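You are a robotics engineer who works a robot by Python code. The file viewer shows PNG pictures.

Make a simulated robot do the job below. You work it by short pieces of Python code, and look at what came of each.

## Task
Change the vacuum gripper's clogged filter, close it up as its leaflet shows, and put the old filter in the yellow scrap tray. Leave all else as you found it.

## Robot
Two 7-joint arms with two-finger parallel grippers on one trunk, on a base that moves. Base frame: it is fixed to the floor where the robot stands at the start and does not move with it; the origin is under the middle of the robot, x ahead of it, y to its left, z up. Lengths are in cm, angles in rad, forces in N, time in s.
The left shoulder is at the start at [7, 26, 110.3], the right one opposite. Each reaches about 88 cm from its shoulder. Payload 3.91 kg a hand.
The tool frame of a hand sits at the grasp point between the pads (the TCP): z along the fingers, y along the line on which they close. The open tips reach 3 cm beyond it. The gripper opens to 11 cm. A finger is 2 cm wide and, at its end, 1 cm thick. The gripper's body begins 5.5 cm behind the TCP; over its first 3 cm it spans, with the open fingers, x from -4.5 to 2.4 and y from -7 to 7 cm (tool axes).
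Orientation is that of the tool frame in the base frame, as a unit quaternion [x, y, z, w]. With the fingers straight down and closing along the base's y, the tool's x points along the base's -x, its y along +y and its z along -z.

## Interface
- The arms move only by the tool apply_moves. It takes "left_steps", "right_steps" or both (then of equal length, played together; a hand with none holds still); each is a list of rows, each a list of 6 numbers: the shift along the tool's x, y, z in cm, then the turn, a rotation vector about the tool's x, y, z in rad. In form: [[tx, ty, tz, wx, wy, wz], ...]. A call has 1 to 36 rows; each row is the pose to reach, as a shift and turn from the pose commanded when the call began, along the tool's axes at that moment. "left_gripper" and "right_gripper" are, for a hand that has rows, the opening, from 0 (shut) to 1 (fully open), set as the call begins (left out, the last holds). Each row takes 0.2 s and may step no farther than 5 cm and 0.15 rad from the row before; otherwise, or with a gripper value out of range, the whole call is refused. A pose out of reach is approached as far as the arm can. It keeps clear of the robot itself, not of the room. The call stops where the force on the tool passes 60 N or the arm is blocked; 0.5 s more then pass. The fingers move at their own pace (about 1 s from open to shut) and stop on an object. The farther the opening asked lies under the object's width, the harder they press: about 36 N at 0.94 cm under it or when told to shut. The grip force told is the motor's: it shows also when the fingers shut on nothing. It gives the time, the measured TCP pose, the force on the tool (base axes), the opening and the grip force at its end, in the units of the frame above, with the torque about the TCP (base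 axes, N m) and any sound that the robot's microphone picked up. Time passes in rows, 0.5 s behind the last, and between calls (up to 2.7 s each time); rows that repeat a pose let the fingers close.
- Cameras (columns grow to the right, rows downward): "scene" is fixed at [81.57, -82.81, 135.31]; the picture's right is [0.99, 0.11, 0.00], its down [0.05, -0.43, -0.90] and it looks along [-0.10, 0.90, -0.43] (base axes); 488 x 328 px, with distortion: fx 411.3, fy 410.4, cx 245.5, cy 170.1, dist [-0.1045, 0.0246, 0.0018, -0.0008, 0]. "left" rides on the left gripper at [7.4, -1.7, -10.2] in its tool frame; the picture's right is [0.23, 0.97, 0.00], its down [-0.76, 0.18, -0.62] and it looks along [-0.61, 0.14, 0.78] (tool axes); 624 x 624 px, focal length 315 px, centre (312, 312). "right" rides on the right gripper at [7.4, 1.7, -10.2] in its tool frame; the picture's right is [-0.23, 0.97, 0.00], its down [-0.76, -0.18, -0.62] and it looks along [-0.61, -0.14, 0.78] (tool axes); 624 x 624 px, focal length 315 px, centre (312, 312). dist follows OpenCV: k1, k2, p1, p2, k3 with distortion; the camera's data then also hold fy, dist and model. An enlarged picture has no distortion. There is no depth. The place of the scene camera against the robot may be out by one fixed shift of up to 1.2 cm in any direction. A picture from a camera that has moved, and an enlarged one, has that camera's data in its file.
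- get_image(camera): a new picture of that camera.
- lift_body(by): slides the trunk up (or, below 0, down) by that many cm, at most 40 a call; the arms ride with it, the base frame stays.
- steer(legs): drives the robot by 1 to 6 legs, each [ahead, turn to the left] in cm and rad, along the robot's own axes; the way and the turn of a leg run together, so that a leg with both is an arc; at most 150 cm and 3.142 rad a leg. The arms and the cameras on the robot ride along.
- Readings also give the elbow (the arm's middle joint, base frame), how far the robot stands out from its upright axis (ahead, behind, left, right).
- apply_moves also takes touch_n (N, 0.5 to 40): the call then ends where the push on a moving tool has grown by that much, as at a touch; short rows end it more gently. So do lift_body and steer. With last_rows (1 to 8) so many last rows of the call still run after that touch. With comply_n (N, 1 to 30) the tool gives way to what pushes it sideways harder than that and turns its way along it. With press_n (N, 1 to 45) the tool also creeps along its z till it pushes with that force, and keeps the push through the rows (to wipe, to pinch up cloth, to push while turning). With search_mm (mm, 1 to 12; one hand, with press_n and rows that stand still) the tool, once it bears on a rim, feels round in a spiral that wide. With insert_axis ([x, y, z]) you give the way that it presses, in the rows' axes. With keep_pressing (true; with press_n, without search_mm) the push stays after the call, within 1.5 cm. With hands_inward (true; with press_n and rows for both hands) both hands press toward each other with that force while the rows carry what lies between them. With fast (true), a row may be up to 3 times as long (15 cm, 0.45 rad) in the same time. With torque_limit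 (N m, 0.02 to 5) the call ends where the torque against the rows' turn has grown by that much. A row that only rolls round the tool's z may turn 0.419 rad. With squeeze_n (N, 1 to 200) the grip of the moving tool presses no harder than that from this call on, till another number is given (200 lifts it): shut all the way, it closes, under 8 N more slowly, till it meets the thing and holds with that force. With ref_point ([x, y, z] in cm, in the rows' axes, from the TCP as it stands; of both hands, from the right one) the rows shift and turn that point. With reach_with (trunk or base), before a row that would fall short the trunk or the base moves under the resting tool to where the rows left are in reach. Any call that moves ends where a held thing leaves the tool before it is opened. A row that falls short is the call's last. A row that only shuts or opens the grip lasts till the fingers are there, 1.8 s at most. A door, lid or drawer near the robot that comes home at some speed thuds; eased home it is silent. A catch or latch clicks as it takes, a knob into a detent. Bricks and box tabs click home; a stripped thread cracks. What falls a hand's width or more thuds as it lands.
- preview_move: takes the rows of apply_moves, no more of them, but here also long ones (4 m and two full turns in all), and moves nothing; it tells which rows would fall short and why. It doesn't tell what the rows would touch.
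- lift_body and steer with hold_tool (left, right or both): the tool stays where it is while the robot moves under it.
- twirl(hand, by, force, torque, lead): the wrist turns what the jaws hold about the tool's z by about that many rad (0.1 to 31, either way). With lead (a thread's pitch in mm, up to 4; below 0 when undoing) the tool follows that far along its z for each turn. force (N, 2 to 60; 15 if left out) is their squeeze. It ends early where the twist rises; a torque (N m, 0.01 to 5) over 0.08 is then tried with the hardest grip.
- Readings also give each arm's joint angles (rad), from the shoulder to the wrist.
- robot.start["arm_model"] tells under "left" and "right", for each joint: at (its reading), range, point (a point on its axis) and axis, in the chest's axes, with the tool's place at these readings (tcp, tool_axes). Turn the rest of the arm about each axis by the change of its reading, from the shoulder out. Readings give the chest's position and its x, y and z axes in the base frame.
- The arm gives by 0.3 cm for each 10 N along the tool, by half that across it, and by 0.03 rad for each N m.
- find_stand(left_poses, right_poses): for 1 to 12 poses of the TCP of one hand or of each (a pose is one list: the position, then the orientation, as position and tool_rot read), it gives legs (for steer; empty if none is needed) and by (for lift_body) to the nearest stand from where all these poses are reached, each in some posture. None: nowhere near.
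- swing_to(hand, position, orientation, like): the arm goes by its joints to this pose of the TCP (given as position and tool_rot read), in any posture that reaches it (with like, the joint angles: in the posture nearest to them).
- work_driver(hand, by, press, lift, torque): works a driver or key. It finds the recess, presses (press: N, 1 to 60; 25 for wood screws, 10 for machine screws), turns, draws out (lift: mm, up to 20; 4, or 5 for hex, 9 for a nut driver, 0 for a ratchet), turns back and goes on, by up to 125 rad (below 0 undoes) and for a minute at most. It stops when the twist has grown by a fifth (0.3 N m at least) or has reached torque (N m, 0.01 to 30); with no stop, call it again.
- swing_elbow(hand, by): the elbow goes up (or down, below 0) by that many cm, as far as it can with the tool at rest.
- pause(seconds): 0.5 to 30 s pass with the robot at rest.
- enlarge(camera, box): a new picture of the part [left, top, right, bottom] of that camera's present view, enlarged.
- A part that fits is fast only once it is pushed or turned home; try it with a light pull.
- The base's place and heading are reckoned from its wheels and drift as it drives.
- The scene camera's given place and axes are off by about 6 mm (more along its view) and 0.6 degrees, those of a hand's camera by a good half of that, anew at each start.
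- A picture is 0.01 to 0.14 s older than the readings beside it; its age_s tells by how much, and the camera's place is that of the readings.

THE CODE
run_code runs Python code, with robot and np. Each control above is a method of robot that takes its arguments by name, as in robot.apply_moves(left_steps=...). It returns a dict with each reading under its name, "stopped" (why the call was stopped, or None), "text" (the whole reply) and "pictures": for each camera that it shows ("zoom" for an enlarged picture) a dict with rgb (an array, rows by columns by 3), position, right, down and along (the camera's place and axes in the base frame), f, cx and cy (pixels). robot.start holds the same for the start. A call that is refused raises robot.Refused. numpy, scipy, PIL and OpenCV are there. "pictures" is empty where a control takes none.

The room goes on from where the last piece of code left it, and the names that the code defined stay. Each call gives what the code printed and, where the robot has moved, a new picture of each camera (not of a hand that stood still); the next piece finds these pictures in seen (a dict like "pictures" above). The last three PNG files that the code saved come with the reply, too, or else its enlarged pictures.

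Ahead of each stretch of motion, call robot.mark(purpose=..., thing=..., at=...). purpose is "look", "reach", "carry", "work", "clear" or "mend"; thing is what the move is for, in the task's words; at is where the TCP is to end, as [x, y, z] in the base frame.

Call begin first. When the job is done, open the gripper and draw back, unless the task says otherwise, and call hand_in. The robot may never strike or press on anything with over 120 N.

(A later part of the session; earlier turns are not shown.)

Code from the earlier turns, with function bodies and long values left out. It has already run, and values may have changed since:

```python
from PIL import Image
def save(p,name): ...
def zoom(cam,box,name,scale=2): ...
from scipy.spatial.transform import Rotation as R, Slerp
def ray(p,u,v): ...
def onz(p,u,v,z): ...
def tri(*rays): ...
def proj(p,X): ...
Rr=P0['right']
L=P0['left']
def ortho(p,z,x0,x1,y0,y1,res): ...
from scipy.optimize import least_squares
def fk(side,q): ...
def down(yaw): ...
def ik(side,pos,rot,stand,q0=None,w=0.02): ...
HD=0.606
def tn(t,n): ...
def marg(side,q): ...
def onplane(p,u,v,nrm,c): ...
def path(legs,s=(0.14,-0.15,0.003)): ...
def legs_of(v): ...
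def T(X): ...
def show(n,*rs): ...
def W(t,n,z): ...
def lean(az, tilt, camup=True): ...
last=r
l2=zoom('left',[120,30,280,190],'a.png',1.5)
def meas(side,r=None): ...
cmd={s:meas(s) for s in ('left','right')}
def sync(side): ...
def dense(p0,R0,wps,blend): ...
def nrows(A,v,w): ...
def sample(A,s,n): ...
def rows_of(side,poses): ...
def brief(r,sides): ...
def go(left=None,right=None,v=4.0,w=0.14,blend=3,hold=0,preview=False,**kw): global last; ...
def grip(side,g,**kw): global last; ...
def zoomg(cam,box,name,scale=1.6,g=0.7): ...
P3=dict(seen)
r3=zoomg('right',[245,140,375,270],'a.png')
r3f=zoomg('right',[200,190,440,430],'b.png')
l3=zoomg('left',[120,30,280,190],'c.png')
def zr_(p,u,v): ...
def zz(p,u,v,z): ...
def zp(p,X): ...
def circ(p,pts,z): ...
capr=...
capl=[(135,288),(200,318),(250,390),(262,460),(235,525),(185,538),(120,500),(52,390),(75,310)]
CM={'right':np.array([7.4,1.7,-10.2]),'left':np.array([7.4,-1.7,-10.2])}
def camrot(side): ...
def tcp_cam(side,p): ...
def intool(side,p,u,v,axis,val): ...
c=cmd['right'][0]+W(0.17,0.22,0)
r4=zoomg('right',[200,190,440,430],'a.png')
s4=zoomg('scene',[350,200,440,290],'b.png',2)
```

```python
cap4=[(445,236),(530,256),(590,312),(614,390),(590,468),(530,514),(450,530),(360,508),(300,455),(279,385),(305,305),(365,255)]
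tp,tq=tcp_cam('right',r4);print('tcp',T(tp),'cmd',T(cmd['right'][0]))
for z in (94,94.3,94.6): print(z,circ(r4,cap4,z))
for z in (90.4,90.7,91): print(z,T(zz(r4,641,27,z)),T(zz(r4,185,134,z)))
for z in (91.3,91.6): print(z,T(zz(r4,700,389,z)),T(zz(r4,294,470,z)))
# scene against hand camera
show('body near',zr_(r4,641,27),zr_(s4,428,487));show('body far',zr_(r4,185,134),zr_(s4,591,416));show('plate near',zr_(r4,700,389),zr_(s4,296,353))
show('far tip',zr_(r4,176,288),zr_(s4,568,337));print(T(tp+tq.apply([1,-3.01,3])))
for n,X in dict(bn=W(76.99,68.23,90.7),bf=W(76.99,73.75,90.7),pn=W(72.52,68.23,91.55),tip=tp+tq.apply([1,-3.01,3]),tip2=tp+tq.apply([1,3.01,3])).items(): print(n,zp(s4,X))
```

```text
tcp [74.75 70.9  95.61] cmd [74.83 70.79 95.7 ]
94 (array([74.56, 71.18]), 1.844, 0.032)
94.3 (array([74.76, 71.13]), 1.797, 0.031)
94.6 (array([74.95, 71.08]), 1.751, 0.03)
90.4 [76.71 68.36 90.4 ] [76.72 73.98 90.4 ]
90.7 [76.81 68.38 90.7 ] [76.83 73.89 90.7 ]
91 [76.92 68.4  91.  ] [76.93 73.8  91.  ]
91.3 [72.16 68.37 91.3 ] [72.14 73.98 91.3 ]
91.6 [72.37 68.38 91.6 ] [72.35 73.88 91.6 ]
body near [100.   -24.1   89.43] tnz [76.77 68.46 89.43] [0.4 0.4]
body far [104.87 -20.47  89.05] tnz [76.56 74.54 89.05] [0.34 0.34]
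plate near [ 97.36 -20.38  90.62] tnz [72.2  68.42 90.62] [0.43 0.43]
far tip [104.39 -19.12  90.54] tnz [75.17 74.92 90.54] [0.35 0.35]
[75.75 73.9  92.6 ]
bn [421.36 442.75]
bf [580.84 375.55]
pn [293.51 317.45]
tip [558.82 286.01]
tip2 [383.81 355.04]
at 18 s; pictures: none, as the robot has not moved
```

```python
CAP0=cmd['right']
robot.mark(purpose='work',thing="filter cap (unscrew)",at=[float(x) for x in CAP0[0]])
r=grip('right',0.0,squeeze_n=30)
if np.linalg.norm(r['right_ft_force'])<10:
    r=robot.twirl(hand='right',by=-3.0,force=30,torque=1.0,lead=-2.5);last=r;brief(r,['right'])
r5=zoomg('right',[200,190,440,430],'a.png')
s5=zoomg('scene',[350,200,440,290],'b.png',2)
```

```text
t 19.5 stopped: None
right tnz [74.88 70.86 95.58] err [ 0.08 -0.01 -0.12] rot err [-4.  2. -3.] F [-0.7, 0.0, 0.6] M [-0.01, 0.0, 0.0] gap 3.7 grip 27.6 q [1.97, 0.185, -2.063, 2.271, -1.011, 0.058, 1.887] elbow [ 94.68  72.83 134.46]
right joints allow a turn about the tool's z of: [1.047, -4.887]
chest position: [62.44, -29.24, 121.17]
t 25.0 stopped: None
right tnz [74.92 70.91 95.86] err [ 0.15 -0.01  0.16] rot err [  -7.    7. 2999.] F [0.0, -0.5, 0.0] M [-0.02, 0.03, 0.0] gap 5.71 grip 0.1 q [1.941, 0.202, -2.011, 2.272, -1.073, 0.058, -1.119] elbow [ 95.45  72.95 133.37]
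chest position: [62.43, -29.24, 121.18]
fingers rolled: -3.002
strokes: 2
at 25 s; pictures: scene, right, a.png, b.png
```

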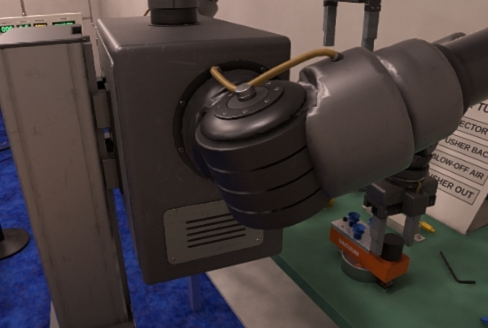

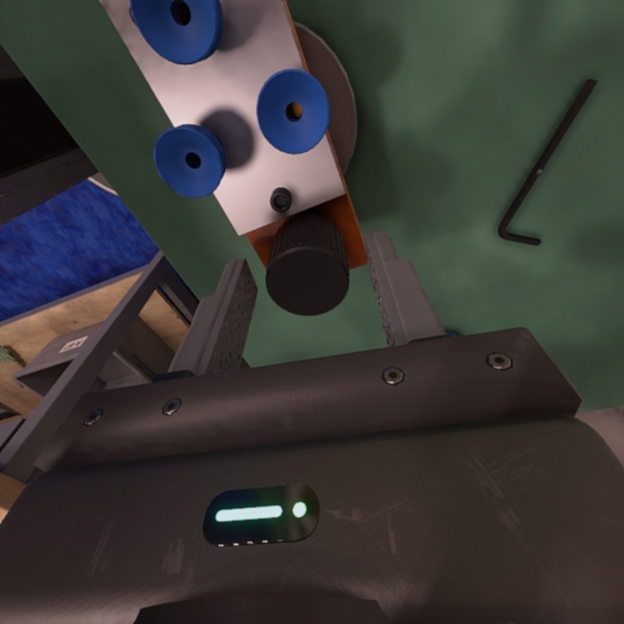

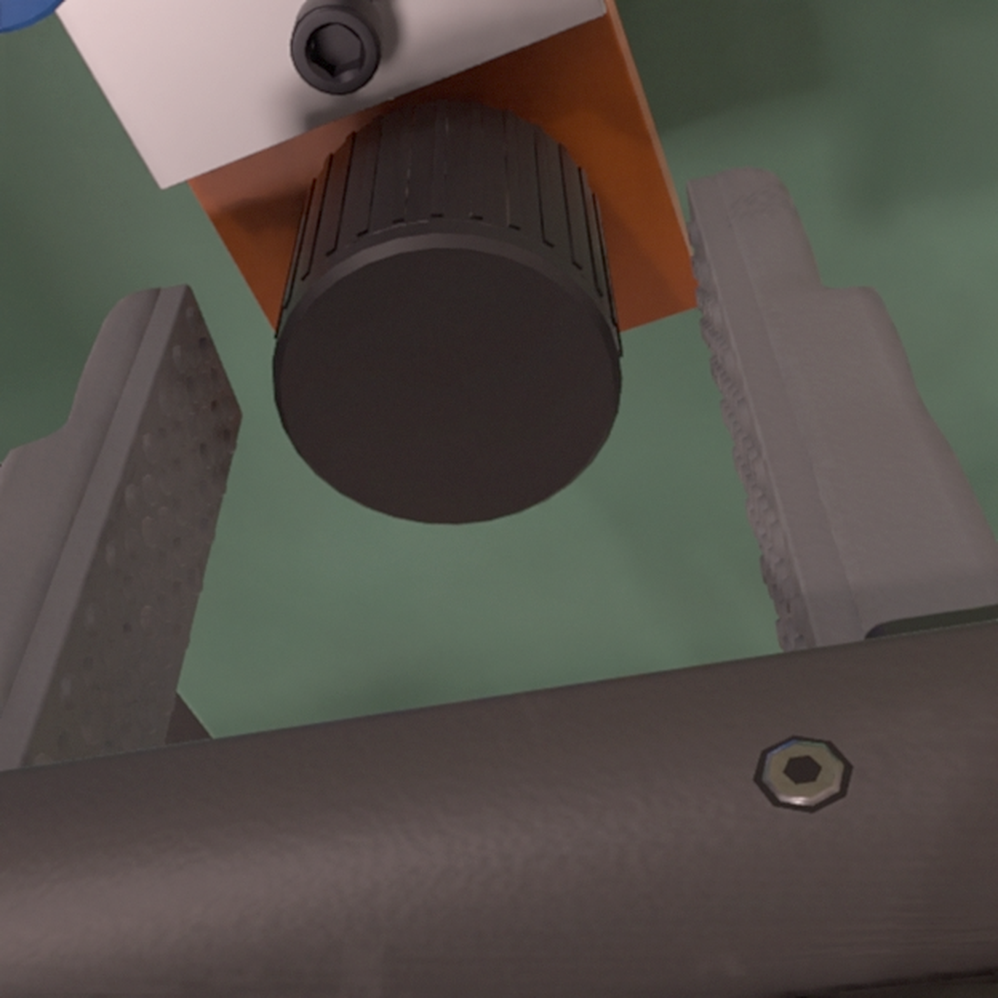

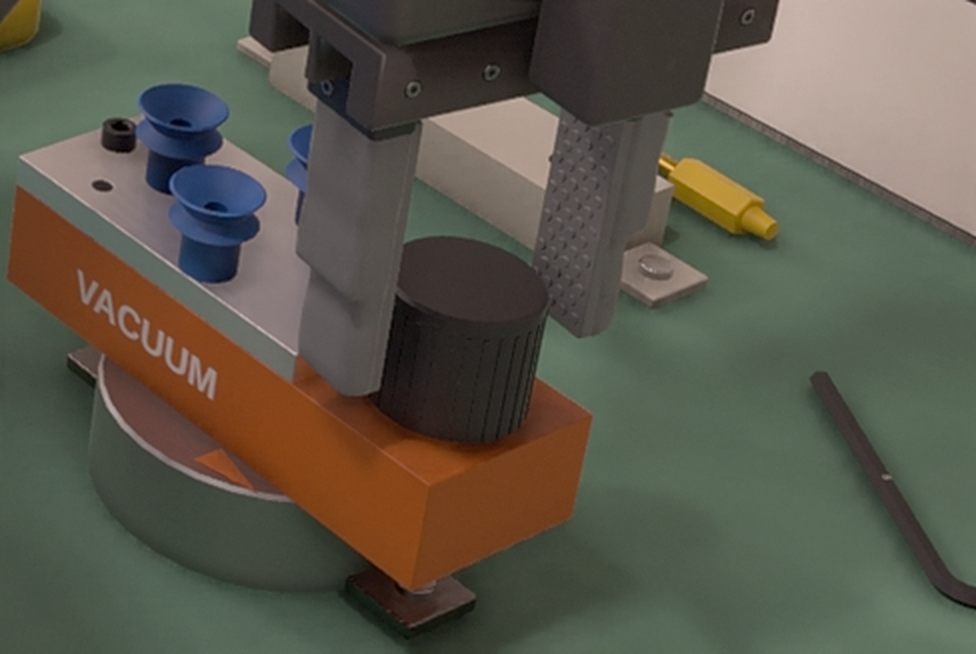

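```python
r=robot.twirl(hand='right',by=-22.0,force=20,torque=0.5,lead=-2.5);last=r;brief(r,['right'])
r6=zoomg('right',[200,190,440,430],'a.png')
s6=zoomg('scene',[350,200,440,290],'b.png',2)
```

```text
t 72.0 stopped: it has come off its thread and is still held
right tnz [75.   70.81 96.99] err [ 0.11 -0.13  1.29] rot err [    3.    17. -1874.] F [0.1, 0.9, 0.0] M [-0.02, 0.01, 0.01] gap 3.73 grip 21.4 q [1.763, 0.283, -1.726, 2.288, -1.36, 0.063, -2.529] elbow [ 98.31  74.13 127.97]
chest position: [62.5, -29.37, 121.41]
fingers rolled: -17.104
strokes: 6
stopped: it has come off its thread and is still held
at 72 s; pictures: scene, right, a.png, b.png
```

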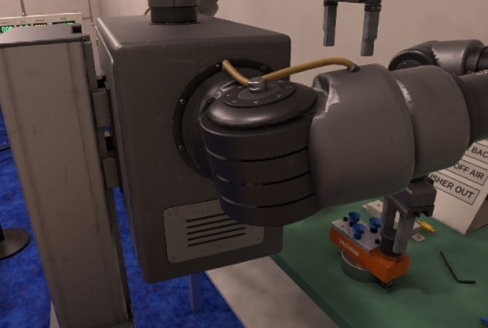

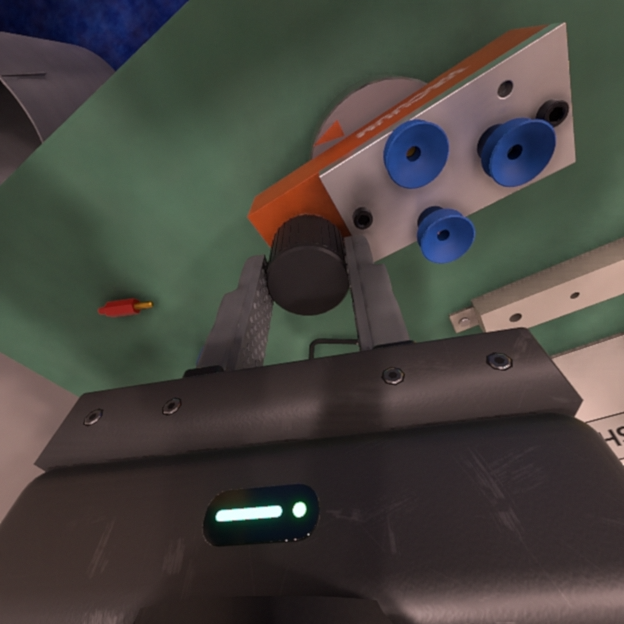

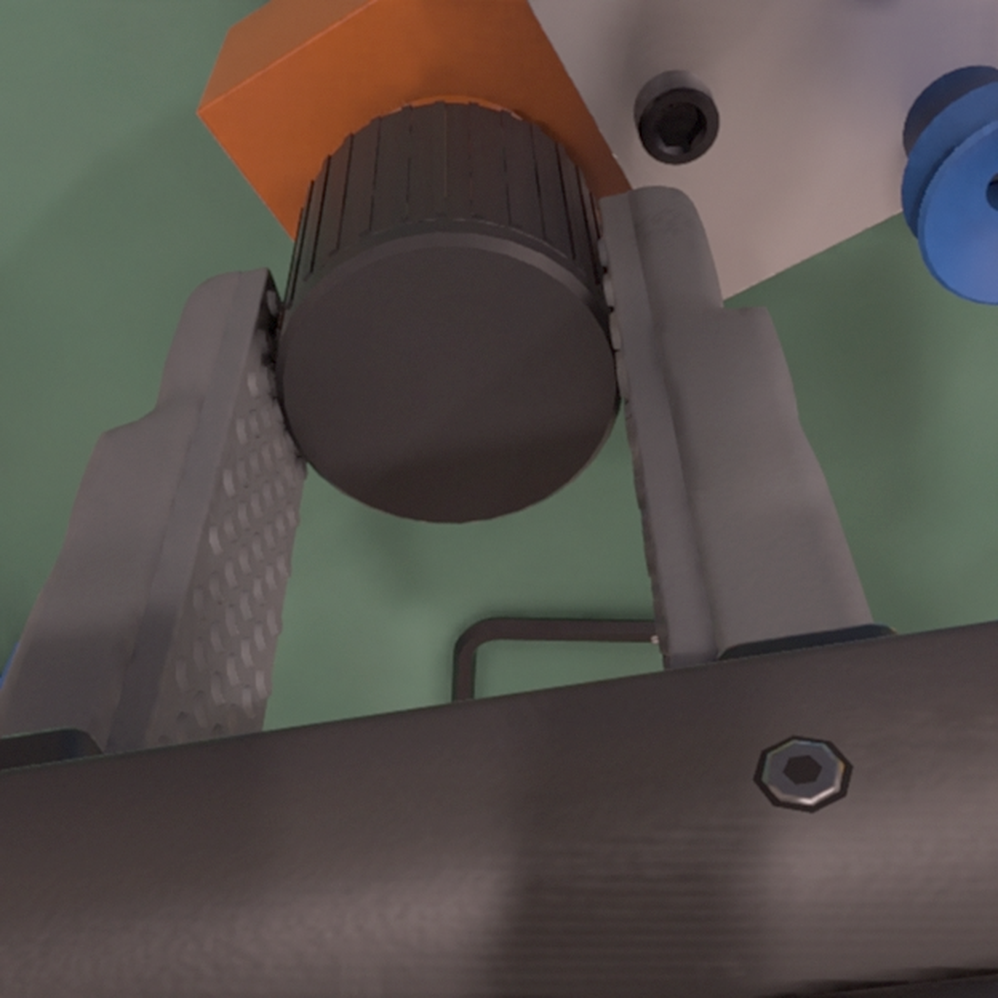

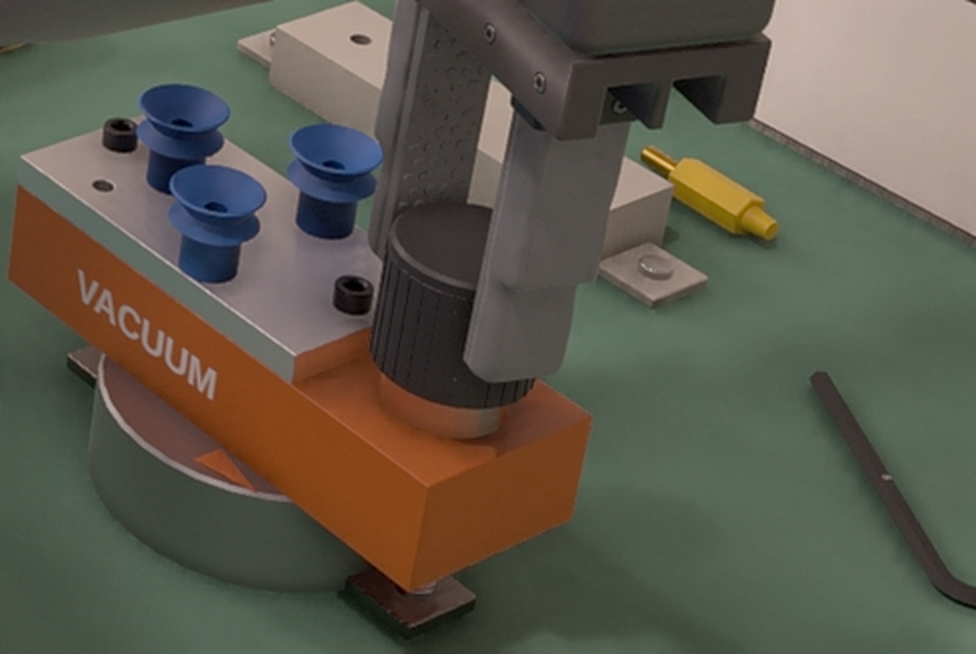

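```python
def sync2(side):
    p1,q1=meas(side);p2,q2=tcp_cam(side,robot.get_image(camera=side)['pictures'][side])
    cmd[side]=((p1+p2)/2,R.from_quat([q1.as_quat(),q2.as_quat()]).mean())
sync2('right');CAPOFF=cmd['right'];print(T(CAPOFF[0]),CAPOFF[1].apply([0,0,1000]))
YB=HD+1.5*np.pi
CAPSET=W(85.5,73,89.7)
robot.mark(purpose='carry',thing="filter cap",at=[float(x) for x in CAPSET])
p=CAPOFF[0]
r=go(right=[(p+[0,0,5.5],None),(W(84,72.6,102),down(YB+.3)),(CAPSET+[0,0,5],down(YB)),(CAPSET+[0,0,0.9],None)],v=2.6,blend=1.8)
if not r['stopped']:
    r=go(right=[(CAPSET-[0,0,0.8],None)],v=0.25,touch_n=3)
r7=zoomg('right',[200,190,440,430],'a.png')
s7=zoomg('scene',[360,210,460,310],'b.png',2)
l7=zoomg('left',[110,50,210,150],'c.png')
```

```text
[74.94 70.91 96.95] [  -4.4    14.07 -999.89]
t 75.4 stopped: None
right tnz [85.3  72.9  90.66] err [-0.2   0.11  0.06] rot err [-4.  2. -0.] F [0.4, -1.0, -0.4] M [0.04, 0.0, 0.0] gap 3.7 grip 28.5 q [1.77, 0.517, -2.049, 2.213, -1.166, -0.077, -1.623] elbow [106.4   69.97 126.82]
right joints allow a turn about the tool's z of: [4.538, -1.396]
chest position: [62.5, -29.37, 121.38]
t 77.3 stopped: stopped in row 7 (right hand): the force on the tool changed by as much as was asked; the commanded pose now lies on the row's line, as far along as the tool got
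right tnz [85.56 72.91 89.63] err [-0.04 -0.1   0.73] rot err [-4.  2. -0.] F [0.0, -0.2, -0.3] M [0.01, -0.03, 0.0] gap 3.7 grip 28.5 q [1.745, 0.52, -2.056, 2.199, -1.161, -0.101, -1.641] elbow [106.53  70.67 126.01]
right joints allow a turn about the tool's z of: [4.538, -1.396]
chest position: [62.5, -29.38, 121.38]
stopped in row 7 (right hand): the force on the tool changed by as much as was asked; the commanded pose now lies on the row's line, as far along as the tool got
at 77 s; pictures: scene, right, a.png, b.png, c.png
```

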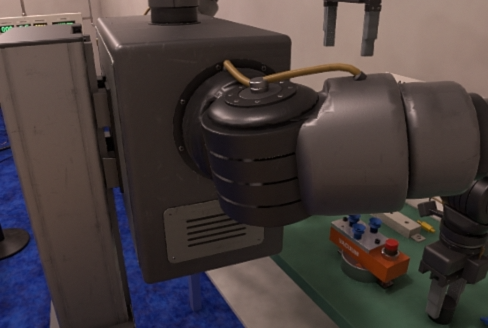

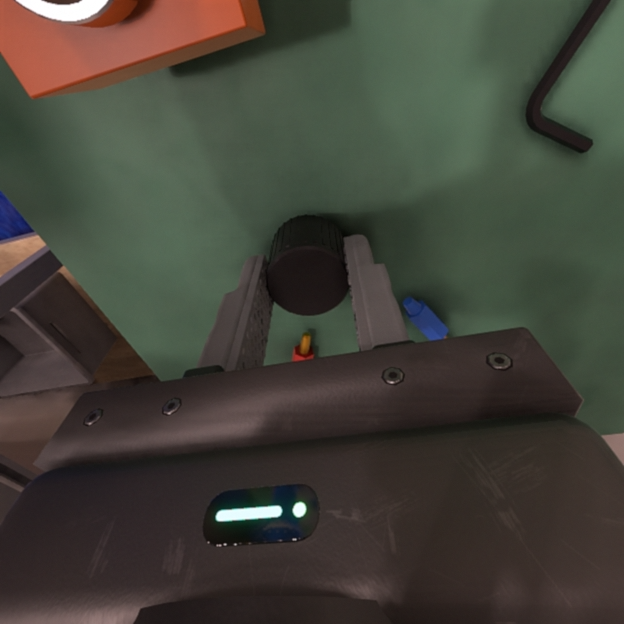

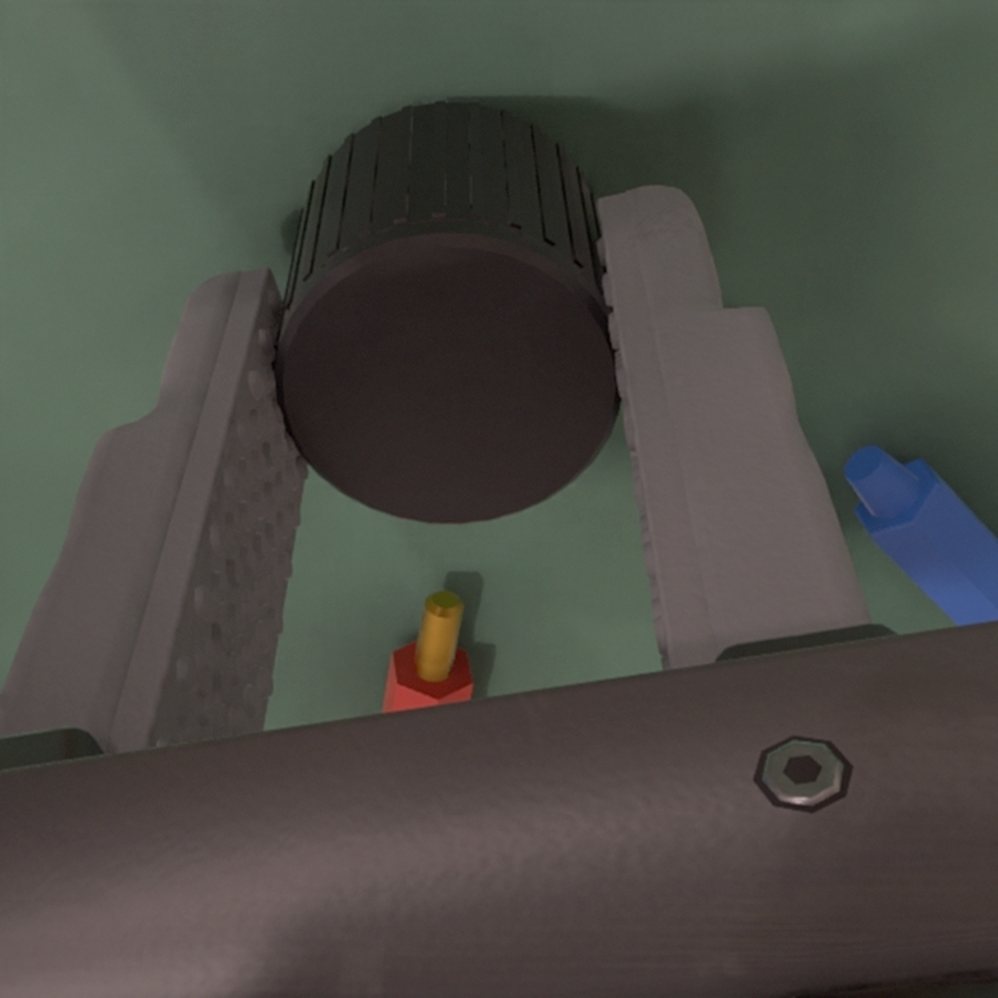

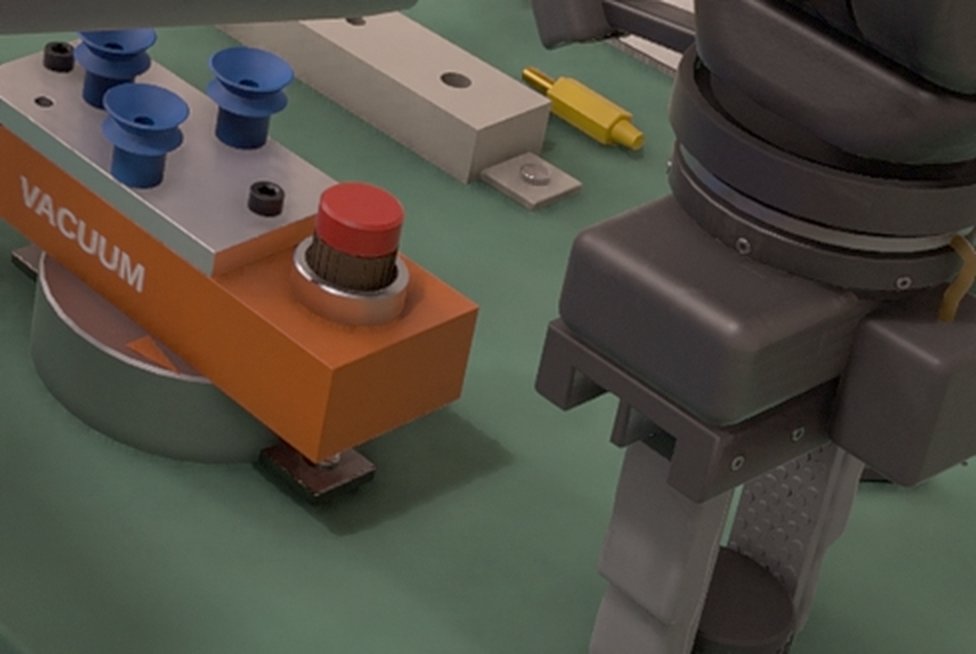

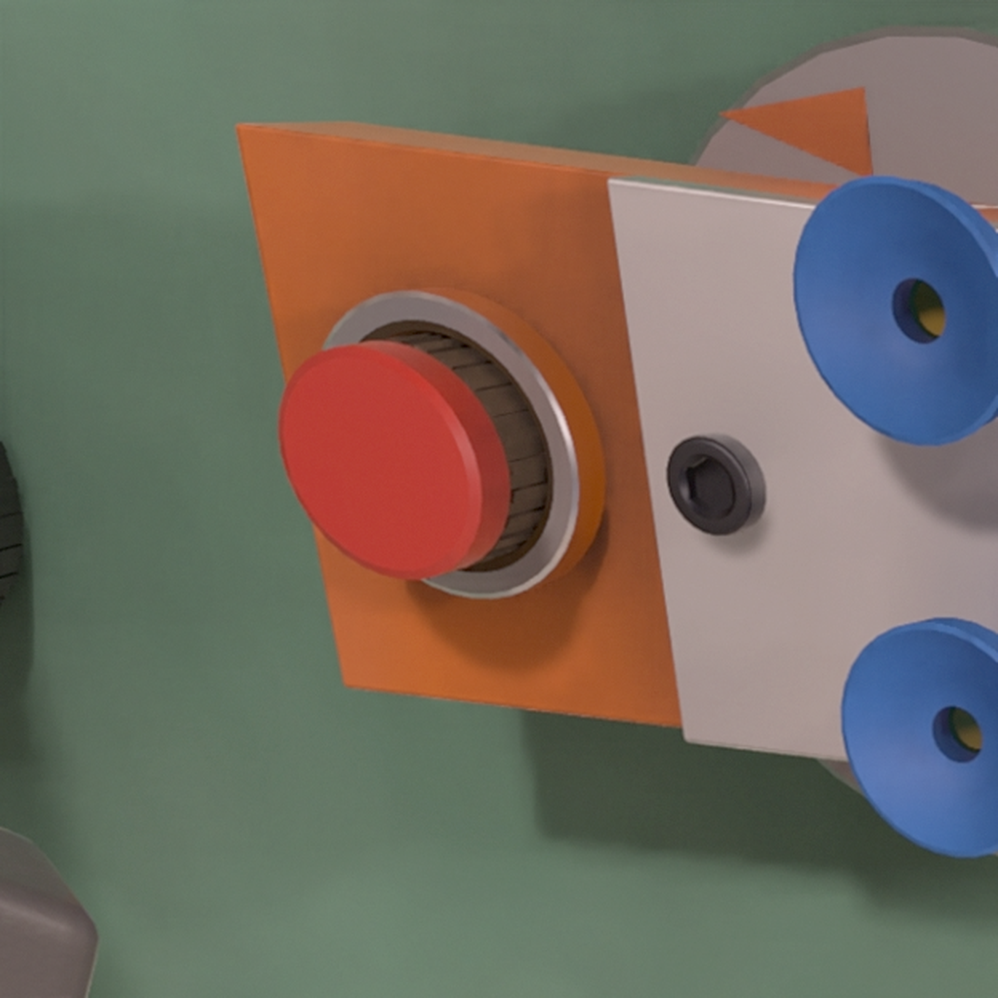

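```python
cmd['right']=(np.r_[CAPSET[:2],89.65],down(YB));CAPDOWN=cmd['right']
plug=[(345,348),(410,375),(455,440),(470,510),(450,562),(405,577),(340,550),(293,485),(281,420),(300,368)]
neck=[(405,291),(470,310),(530,370),(570,450),(576,520),(545,578),(485,597),(425,582),(330,335),(360,303)]
bore=[(415,321),(480,347),(535,420),(552,490),(535,548),(480,572),(365,338)]
for z in (93.3,93.6,93.9):print('plug',z,circ(l7,plug,z))
for z in (91.3,91.6,91.9):print('neck',z,circ(l7,neck,z),circ(l7,bore,z))
for z in (92.3,92.6,92.9):print('plug bottom edge',z,T(zz(l7,510,480,z)))
print(T(zz(l7,237,124,90.7)),T(zz(l7,343,686,90.7)))
# scene camera: shift it so that the body corners agree
def fixcam(p,pairs):
    q=dict(p)
    def f(d):
        q['position']=p['position']+d;return np.r_[np.concatenate([zp(q,X)-uv for X,uv in pairs]),d*1.0]
    s=least_squares(f,np.zeros(3));f(s.x);print('shift',s.x,s.fun);return q,s.x
s7c,SD=fixcam(s7,[(W(76.99,68.23,90.66),(333,370)),(W(76.99,73.75,90.66),(478,307)),(W(72.52,68.23,91.5),(216,254))])
for z in (90.66,91.6,92.6,93.6):print(z,zp(s7c,W(74.8,70.99,z)),zp(s7c,W(74.8+.68,70.99-.86,z)))
st=(62.5,-29.35,.486,121.35)
for pos,yaw in [(W(74.8,70.9,95.7),1.28),(W(74.8,70.9,95.7),2.18),(W(40,70,112),1.28),(W(35,70,120),1.28),(W(30,66,122),1.28)]:
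    q,e,el=ik('left',pos,down(yaw),st,[2,0.1,-1.8,1.9,-1.3,0.5,-2.2]);print(T(pos),q,round(e,2),T(el))
_=go(left=[(W(74.8,70.9,100),down(1.28))],right=[(CAPDOWN[0]+[0,0,5],None),(W(98,73,100),None)],preview=True)
```

```text
plug 93.3 (array([74.99, 70.86]), 1.053, 0.026)
plug 93.6 (array([74.87, 70.82]), 1.045, 0.026)
plug 93.9 (array([74.74, 70.79]), 1.038, 0.026)
neck 91.3 (array([74.98, 70.85]), 1.5, 0.021) (array([75.  , 70.86]), 1.236, 0.016)
neck 91.6 (array([74.86, 70.81]), 1.49, 0.021) (array([74.88, 70.82]), 1.228, 0.015)
neck 91.9 (array([74.74, 70.78]), 1.48, 0.021) (array([74.76, 70.79]), 1.22, 0.015)
plug bottom edge 92.3 [73.89 70.95 92.3 ]
plug bottom edge 92.6 [73.77 70.92 92.6 ]
plug bottom edge 92.9 [73.65 70.88 92.9 ]
[76.98 68.01 90.7 ] [76.99 73.58 90.7 ]
shift [ 0.21  1.76 -0.1 ] [-0.08 -0.39 -0.25  0.17  0.35  0.22  0.21  1.76 -0.1 ]
90.66 [345.23 293.66] [341.44 316.6 ]
91.6 [350.47 266.2 ] [346.72 288.92]
92.6 [356.11 236.65] [352.41 259.12]
93.6 [361.82 206.73] [358.17 228.95]
[74.8 70.9 95.7] [ 1.83 -0.31 -1.83  1.69 -1.21  0.21 -1.91] 0.0 [ 53.01  76.89 129.73]
[74.8 70.9 95.7] [ 1.77 -0.3  -1.76  1.68 -1.3   0.17 -1.04] 0.0 [ 52.73  77.48 127.85]
[ 40.  70. 112.] [ 2.81  0.4  -2.57  2.51 -0.57  0.48 -2.15] 0.52 [ 23.39  60.31 154.06]
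[ 35.  70. 120.] [ 2.51  0.84 -1.68  2.45 -1.47  0.86 -2.3 ] 0.0 [ 10.64  64.18 143.31]
[ 30.  66. 122.] [ 2.82  0.96 -1.88  2.51 -1.47  1.   -2.43] 0.0 [  6.56  56.6  143.88]
10 rows every row is in reach
at 77 s; pictures: scene
```

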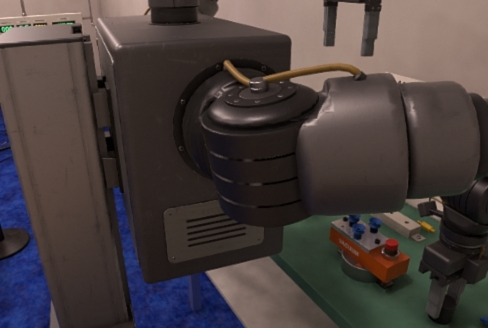

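```python
robot.mark(purpose='clear',thing="filter cap",at=[float(x) for x in W(98,73,99)])
grip('right',0.48)
robot.mark(purpose='reach',thing="red plug on the clogged filter",at=[float(x) for x in W(74.8,70.9,95.85)])
YL=1.28
r=go(left=[(W(74.8,70.9,100),down(YL))],right=[(CAPDOWN[0]+[0,0,6],None),(W(98,73,99),None)],left_gripper=0.36,v=3.2,blend=2)
l8=zoomg('left',[215,150,415,350],'a.png')
s8=zoomg('scene',[350,200,440,290],'b.png',2)
```

```text
t 78.0 stopped: None
right tnz [85.57 72.92 89.61] err [-0.02 -0.1  -0.04] rot err [-4.  2. -0.] F [-1.0, 0.0, 0.2] M [0.04, -0.03, -0.01] gap 5.32 grip 0.1 q [1.745, 0.52, -2.056, 2.199, -1.159, -0.101, -1.642] elbow [106.8   70.18 125.87]
right joints allow a turn about the tool's z of: [4.538, -1.396]
chest position: [62.5, -29.38, 121.38]
t 80.8 stopped: None
left tnz [74.98 71.09 99.8 ] err [ 0.26 -0.03 -0.2 ] rot err [ 1.  6. -3.] F [0.4, 0.3, -0.1] M [0.0, -0.02, 0.01] gap 3.97 grip 0.0 q [1.976, -0.307, -1.836, 1.7, -1.138, 0.335, -1.892] elbow [ 52.95  75.6  134.46]
right tnz [98.04 72.99 98.9 ] err [ 0.02 -0.04 -0.1 ] rot err [-3.  4. -0.] F [0.2, 0.2, -0.2] M [0.02, 0.0, 0.01] gap 5.32 grip 0.1 q [2.023, 0.876, -2.068, 2.203, -1.293, 0.15, -1.986] elbow [116.58  59.49 131.52]
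left joints allow a turn about the tool's z of: [1.222, -4.887]
right joints allow a turn about the tool's z of: [4.887, -0.873]
chest position: [62.5, -29.39, 121.36]
at 81 s; pictures: scene, right, left, a.png, b.png
```

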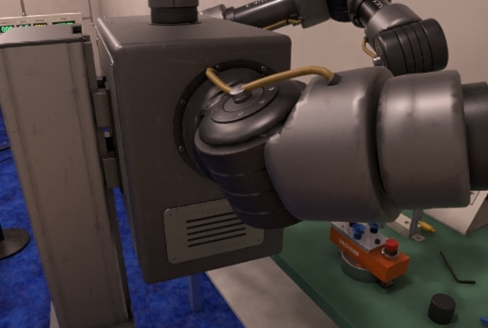

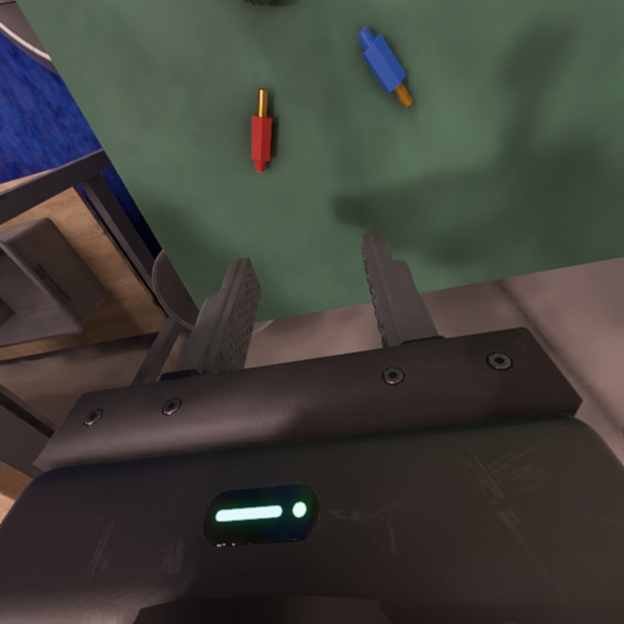

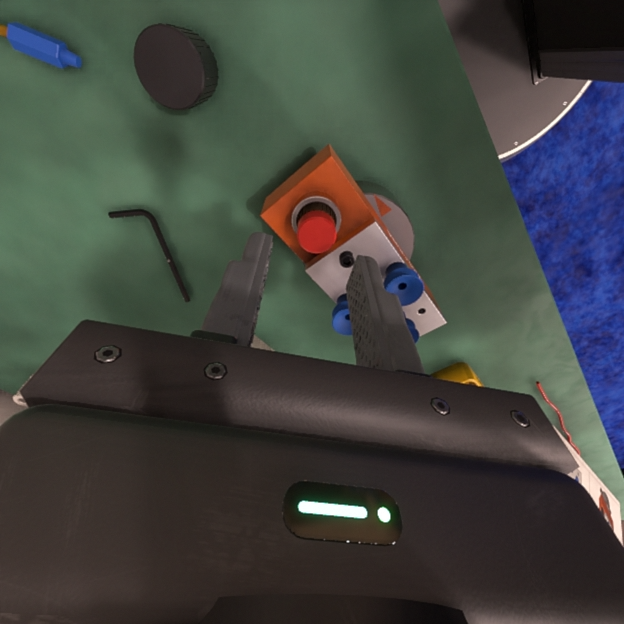

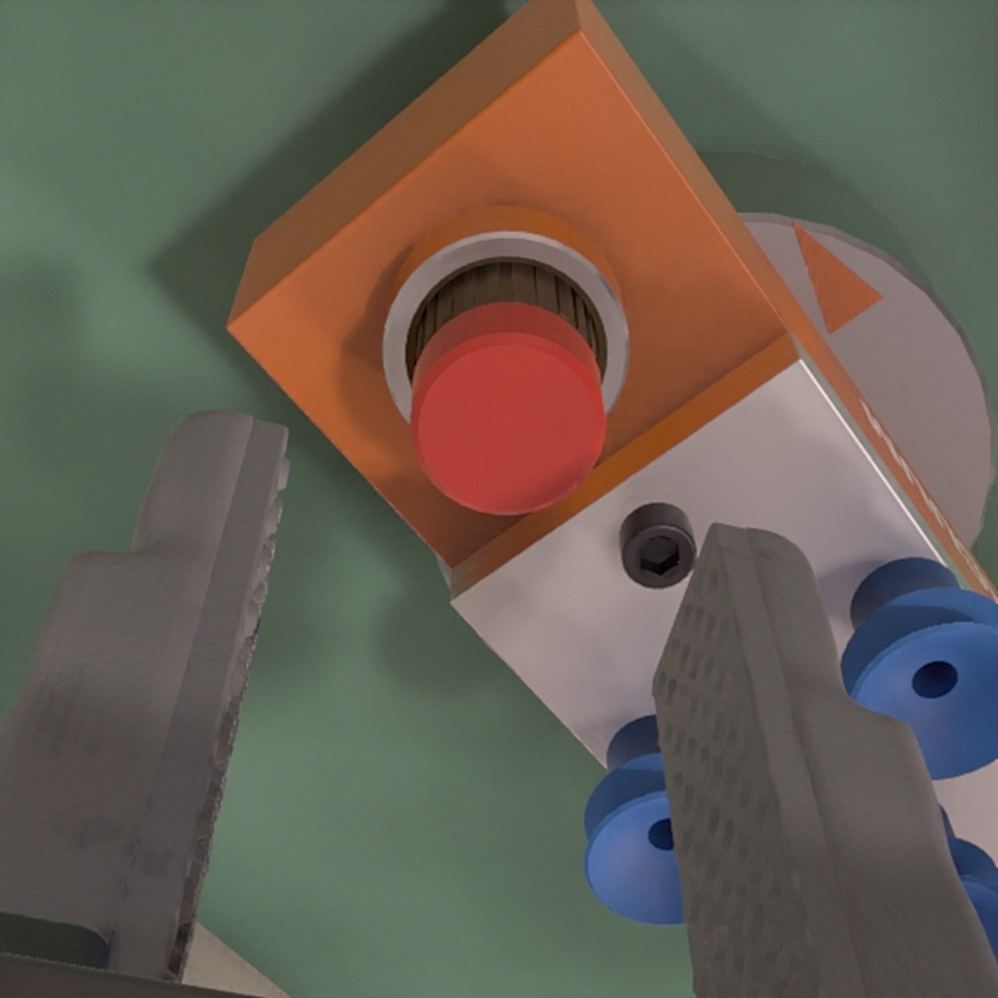

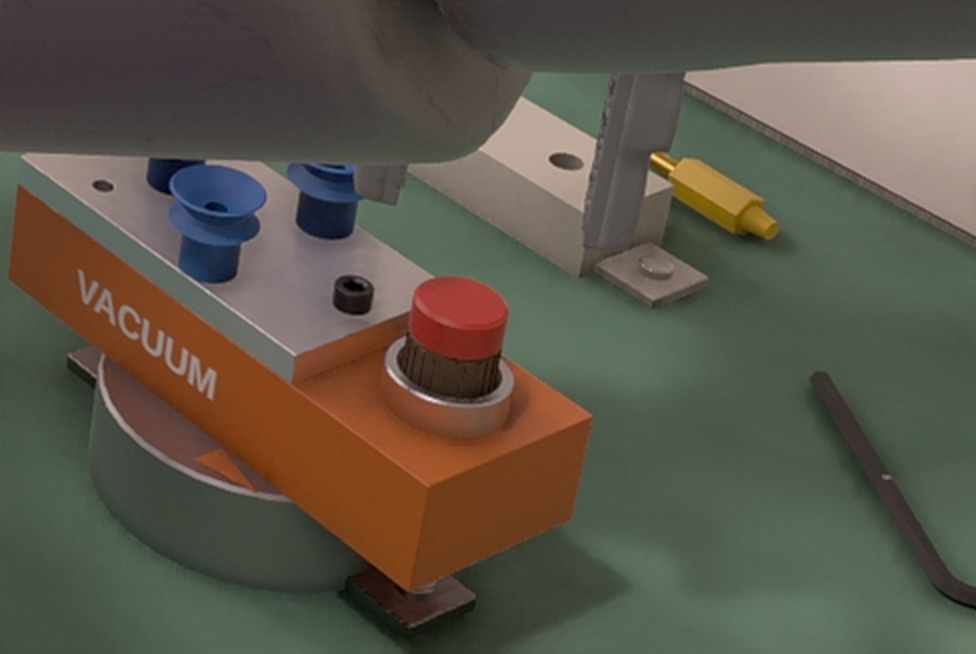

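```python
plug8=[(510,347),(565,368),(594,420),(575,482),(508,513),(445,485),(421,425),(445,372)]
neck8=[(505,232),(580,258),(628,340),(610,410),(385,345),(402,402),(430,258)]
tp,tq=tcp_cam('left',l8);print('tcp',T(tp),'cmd',T(cmd['left'][0]),(tq*cmd['left'][1].inv()).as_rotvec()*1000)
for z in (93.3,93.6,93.9):print('plug',z,circ(l8,plug8,z))
for z in (91.3,91.6,91.9):print('neck',z,circ(l8,neck8,z))
for z in (90.3,90.6,90.9):
    a,b=zz(l8,581,31,z),zz(l8,226,327,z);print(z,T(a),T(b),np.linalg.norm(a-b))
for z in (2.8,3.0,3.2): print(z,[intool('left',l8,*uv,2,z) for uv in [(289,427),(712,522),(651,692)]])
for p in (L,Rr):p['s']=1
for z in (2.8,3.0,3.2): print('open',z,[intool('left',L,*uv,2,z) for uv in [(195.5,219.5),(426,268),(409,296)]],[intool('right',Rr,*uv,2,z) for uv in [(423.5,222),(195,268),(211,297)]])
s8c=dict(s8);s8c['position']=s8['position']+SD
for a,b in [((289,427),(586,245)),((712,522),(397,205))]:
    X=show('tip',zr_(l8,*a),zr_(s8c,*b));print(tq.inv().apply(X-tp))
```

```text
tcp [75.04 71.19 99.84] cmd [ 74.8  70.9 100. ] [ 5.39  4.29 -2.5 ]
plug 93.3 (array([74.64, 71.08]), 1.001, 0.014)
plug 93.6 (array([74.76, 70.99]), 0.983, 0.013)
plug 93.9 (array([74.87, 70.91]), 0.965, 0.013)
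neck 91.3 (array([74.71, 71.  ]), 1.491, 0.019)
neck 91.6 (array([74.81, 70.92]), 1.467, 0.019)
neck 91.9 (array([74.91, 70.85]), 1.443, 0.018)
90.3 [76.89 68.21 90.3 ] [76.9  73.85 90.3 ] 5.647605298368893
90.6 [76.96 68.18 90.6 ] [76.96 73.74 90.6 ] 5.561601156769373
90.9 [77.02 68.15 90.9 ] [77.03 73.63 90.9 ] 5.475597015169837
2.8 [array([ 1.16, -2.01,  2.8 ]), array([1.12, 1.93, 2.8 ]), array([-0.82,  1.94,  2.8 ])]
3.0 [array([ 1.06, -2.01,  3.  ]), array([1.03, 1.99, 3.  ]), array([-0.94,  1.99,  3.  ])]
3.2 [array([ 0.97, -2.02,  3.2 ]), array([0.93, 2.04, 3.2 ]), array([-1.07,  2.05,  3.2 ])]
open 2.8 [array([ 1.13, -5.33,  2.8 ]), array([1.19, 5.31, 2.8 ]), array([-0.51,  5.2 ,  2.8 ])] [array([1.06, 5.12, 2.8 ]), array([ 1.22, -5.45,  2.8 ]), array([-0.52, -5.42,  2.8 ])]
open 3.0 [array([ 1.03, -5.39,  3.  ]), array([1.09, 5.42, 3.  ]), array([-0.63,  5.31,  3.  ])] [array([0.96, 5.18, 3.  ]), array([ 1.12, -5.56,  3.  ]), array([-0.64, -5.53,  3.  ])]
open 3.2 [array([ 0.93, -5.44,  3.2 ]), array([1.  , 5.53, 3.2 ]), array([-0.75,  5.41,  3.2 ])] [array([0.87, 5.23, 3.2 ]), array([ 1.03, -5.67,  3.2 ]), array([-0.77, -5.64,  3.2 ])]
tip [102.95 -22.61  96.56] tnz [77.23 71.74 96.56] [0.05 0.05]
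[ 0.94 -2.07  3.26]
tip [ 98.99 -21.32  96.51] tnz [73.91 69.22 96.51] [0.02 0.02]
[0.85 2.1  3.34]
at 81 s; pictures: none, as the robot has not moved
```

```python
c=cmd['left'][0]+W(-0.30,-0.19,-3.95)
r=go(left=[(c,R.from_rotvec([-0.003,-0.005,0])*cmd['left'][1])],v=2.0)
l9=zoomg('left',[235,190,395,350],'a.png')
s9=zoomg('scene',[360,225,430,272],'b.png',2)
```

```text
t 82.1 stopped: None
left tnz [74.43 70.97 95.91] err [ 0.18  0.21 -0.14] rot err [-2. -1. -3.] F [0.3, -0.2, -0.3] M [-0.03, 0.03, 0.01] gap 3.97 grip 0.2 q [1.899, -0.311, -1.89, 1.724, -1.105, 0.239, -1.878] elbow [ 52.73  76.57 131.64]
left joints allow a turn about the tool's z of: [1.222, -4.887]
chest position: [62.5, -29.4, 121.36]
at 82 s; pictures: scene, left, a.png, b.png
```

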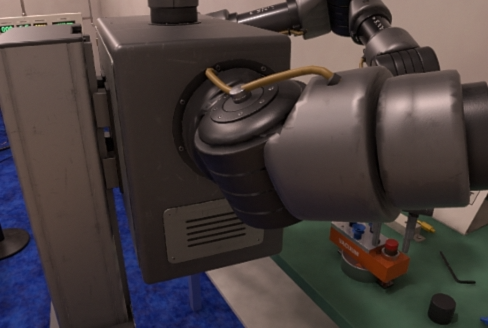

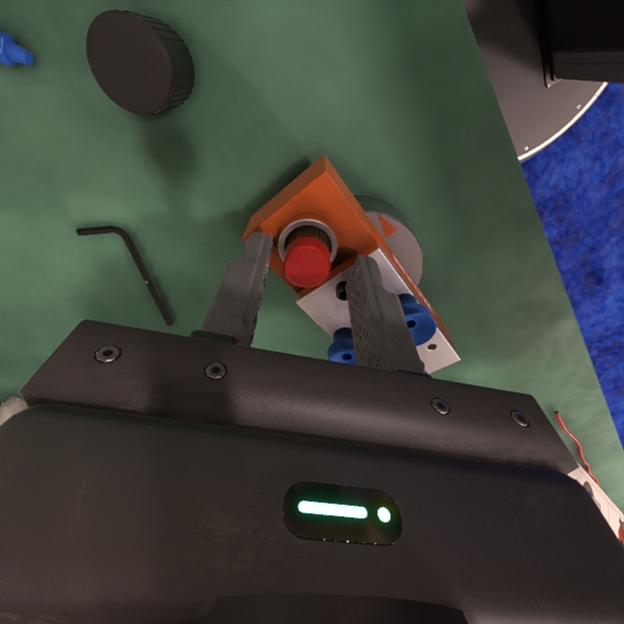

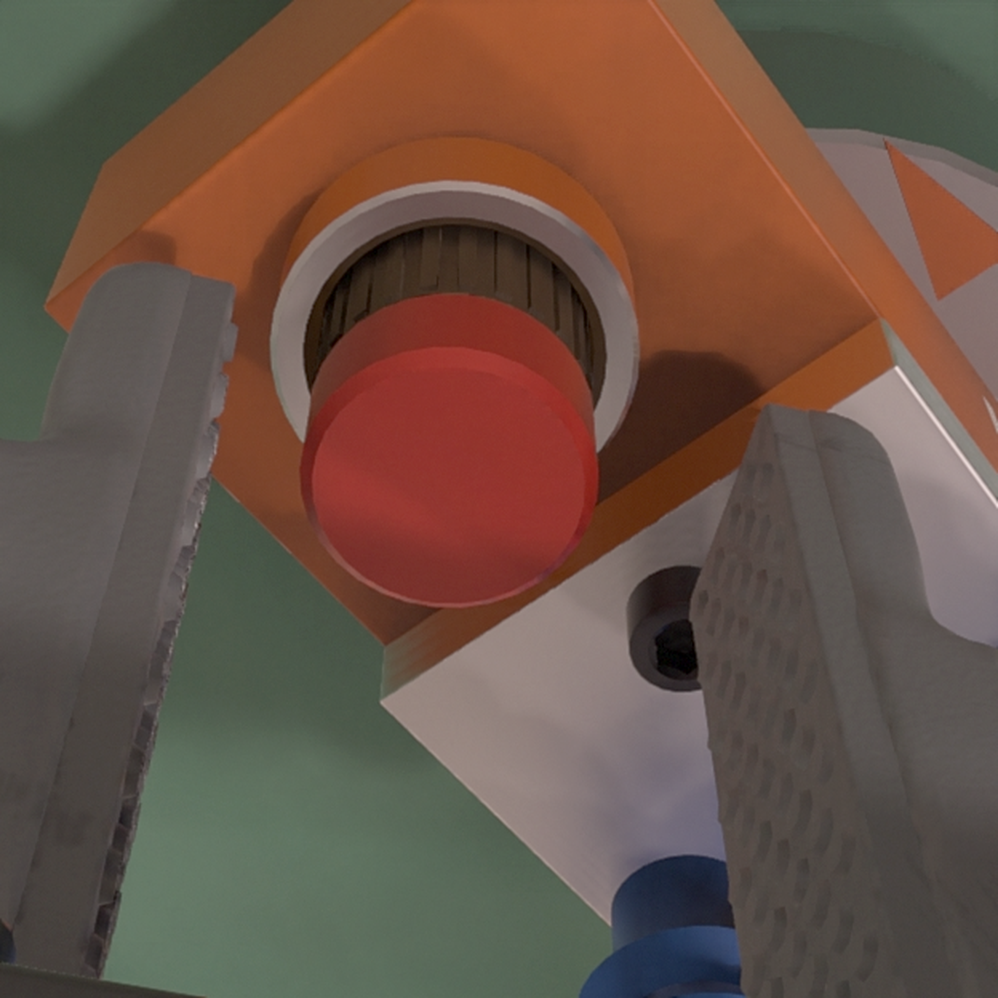

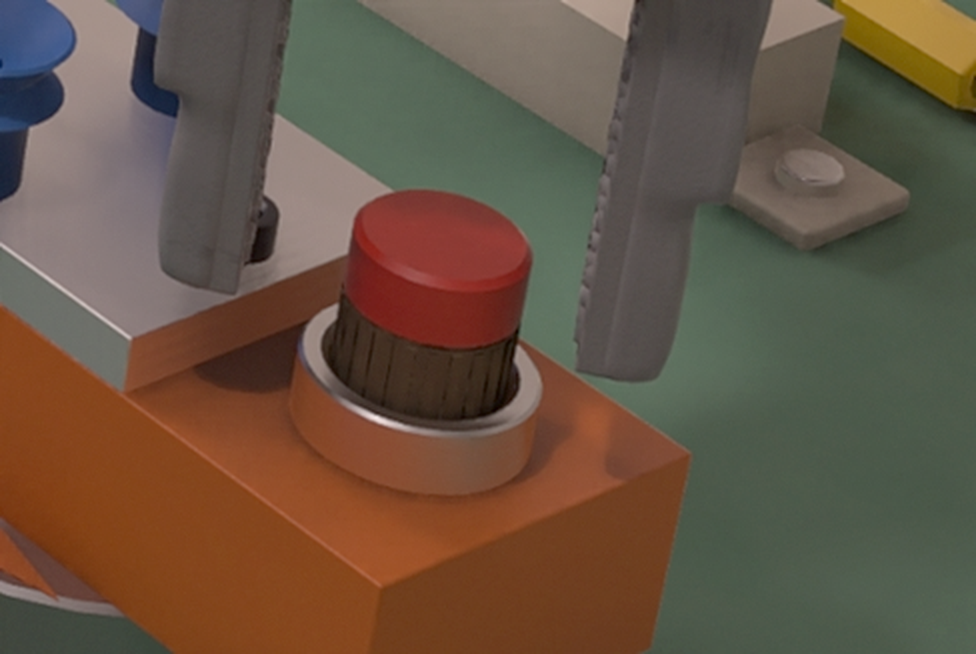

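```python
tp,tq=tcp_cam('left',l9);print('tcp',T(tp),'cmd',T(cmd['left'][0]))
plug9=[(450,366),(530,392),(583,475),(555,553),(455,603),(365,575),(315,490),(350,405)]
plugb9=[(450,293),(520,308),(575,355),(380,310),(330,357)]
neck9=[(455,181),(560,212),(638,335),(612,435),(272,340),(298,435),(340,220)]
for z in (93.3,93.6,93.9):print('plug',z,circ(l9,plug9,z),circ(l8,plug8,z),circ(l7,plug,z))
for z in (91.3,91.6,91.9):print('neck',z,circ(l9,neck9,z))
for z in (91.2,91.5,91.8):
    a,b=zz(l9,897,366,z),zz(l9,380,701,z);a2,b2=zz(l8,801,360,z),zz(l8,450,602,z);a3,b3=zz(l7,609,180,z),zz(l7,685,741,z);print(z,T(a),T(b),np.linalg.norm(a-b).round(3),T(a2),T(b2),np.linalg.norm(a2-b2).round(3),np.linalg.norm(a3-b3).round(3))
for zb in (90.5,90.7,90.9):
    bf=zz(l9,45,309,zb);pn=zz(l9,897,366,zb+.8);pf=zz(l9,380,701,zb+.8);bn=bf+pn-pf
    s9c,d=fixcam(s9,[(bn,(381,591)),(bf,(690,454)),(pn,(131,337))])
    for a,b in [((235,284),(577,372)),((765,404),(237,293)),((450,487),(441,236))]:
        X=show('pt',zr_(l9,*a),zr_(s9c,*b));print('   tool',tq.inv().apply(X-tp))
```

```text
tcp [74.52 70.98 95.97] cmd [74.5  70.71 96.05]
plug 93.3 (array([74.66, 71.16]), 1.011, 0.011) (array([74.64, 71.08]), 1.001, 0.014) (array([74.99, 70.86]), 1.053, 0.026)
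plug 93.6 (array([74.79, 71.04]), 0.987, 0.011) (array([74.76, 70.99]), 0.983, 0.013) (array([74.87, 70.82]), 1.045, 0.026)
plug 93.9 (array([74.93, 70.93]), 0.964, 0.011) (array([74.87, 70.91]), 0.965, 0.013) (array([74.74, 70.79]), 1.038, 0.026)
neck 91.3 (array([74.7 , 71.11]), 1.519, 0.009)
neck 91.6 (array([74.82, 71.01]), 1.488, 0.008)
neck 91.9 (array([74.93, 70.91]), 1.458, 0.008)
91.2 [72.33 68.28 91.2 ] [72.33 73.94 91.2 ] 5.662 [72.33 68.19 91.2 ] [72.34 73.83 91.2 ] 5.636 5.589
91.5 [72.49 68.24 91.5 ] [72.49 73.78 91.5 ] 5.548 [72.47 68.17 91.5 ] [72.48 73.71 91.5 ] 5.546 5.552
91.8 [72.65 68.19 91.8 ] [72.65 73.63 91.8 ] 5.435 [72.61 68.14 91.8 ] [72.62 73.6  91.8 ] 5.456 5.515
shift [ 0.13  1.6  -0.08] [-0.81 -3.43  1.93 -0.92 -1.1   4.52  0.13  1.6  -0.08]
pt [102.54 -22.16  92.39] tnz [76.62 71.66 92.39] [0. 0.]
   tool [ 0.77 -2.03  3.6 ]
pt [ 98.53 -20.89  92.37] tnz [73.3  69.09 92.37] [0.02 0.02]
   tool [0.73 2.17 3.58]
pt [100.96 -20.95  93.5 ] tnz [74.73 71.05 93.5 ] [0.03 0.03]
   tool [ 0.08 -0.18  2.47]
shift [ 0.36  2.27 -0.45] [-0.77 -3.36  1.75 -0.77 -0.96  4.29  0.36  2.27 -0.45]
pt [102.51 -22.24  92.57] tnz [76.67 71.59 92.57] [0. 0.]
   tool [ 0.86 -2.03  3.42]
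pt [ 98.56 -20.99  92.55] tnz [73.39 69.05 92.55] [0.02 0.02]
   tool [0.82 2.12 3.4 ]
pt [100.95 -21.05  93.67] tnz [74.8  70.99 93.67] [0.03 0.03]
   tool [ 0.17 -0.2   2.31]
shift [ 0.6   2.95 -0.82] [-0.73 -3.29  1.57 -0.61 -0.81  4.06  0.6   2.95 -0.82]
pt [102.48 -22.32  92.75] tnz [76.72 71.52 92.75] [0. 0.]
   tool [ 0.95 -2.03  3.24]
pt [ 98.58 -21.09  92.73] tnz [73.48 69.01 92.73] [0.02 0.02]
   tool [0.91 2.07 3.22]
pt [100.94 -21.15  93.83] tnz [74.88 70.92 93.83] [0.03 0.03]
   tool [ 0.27 -0.22  2.14]
at 82 s; pictures: none, as the robot has not moved
```

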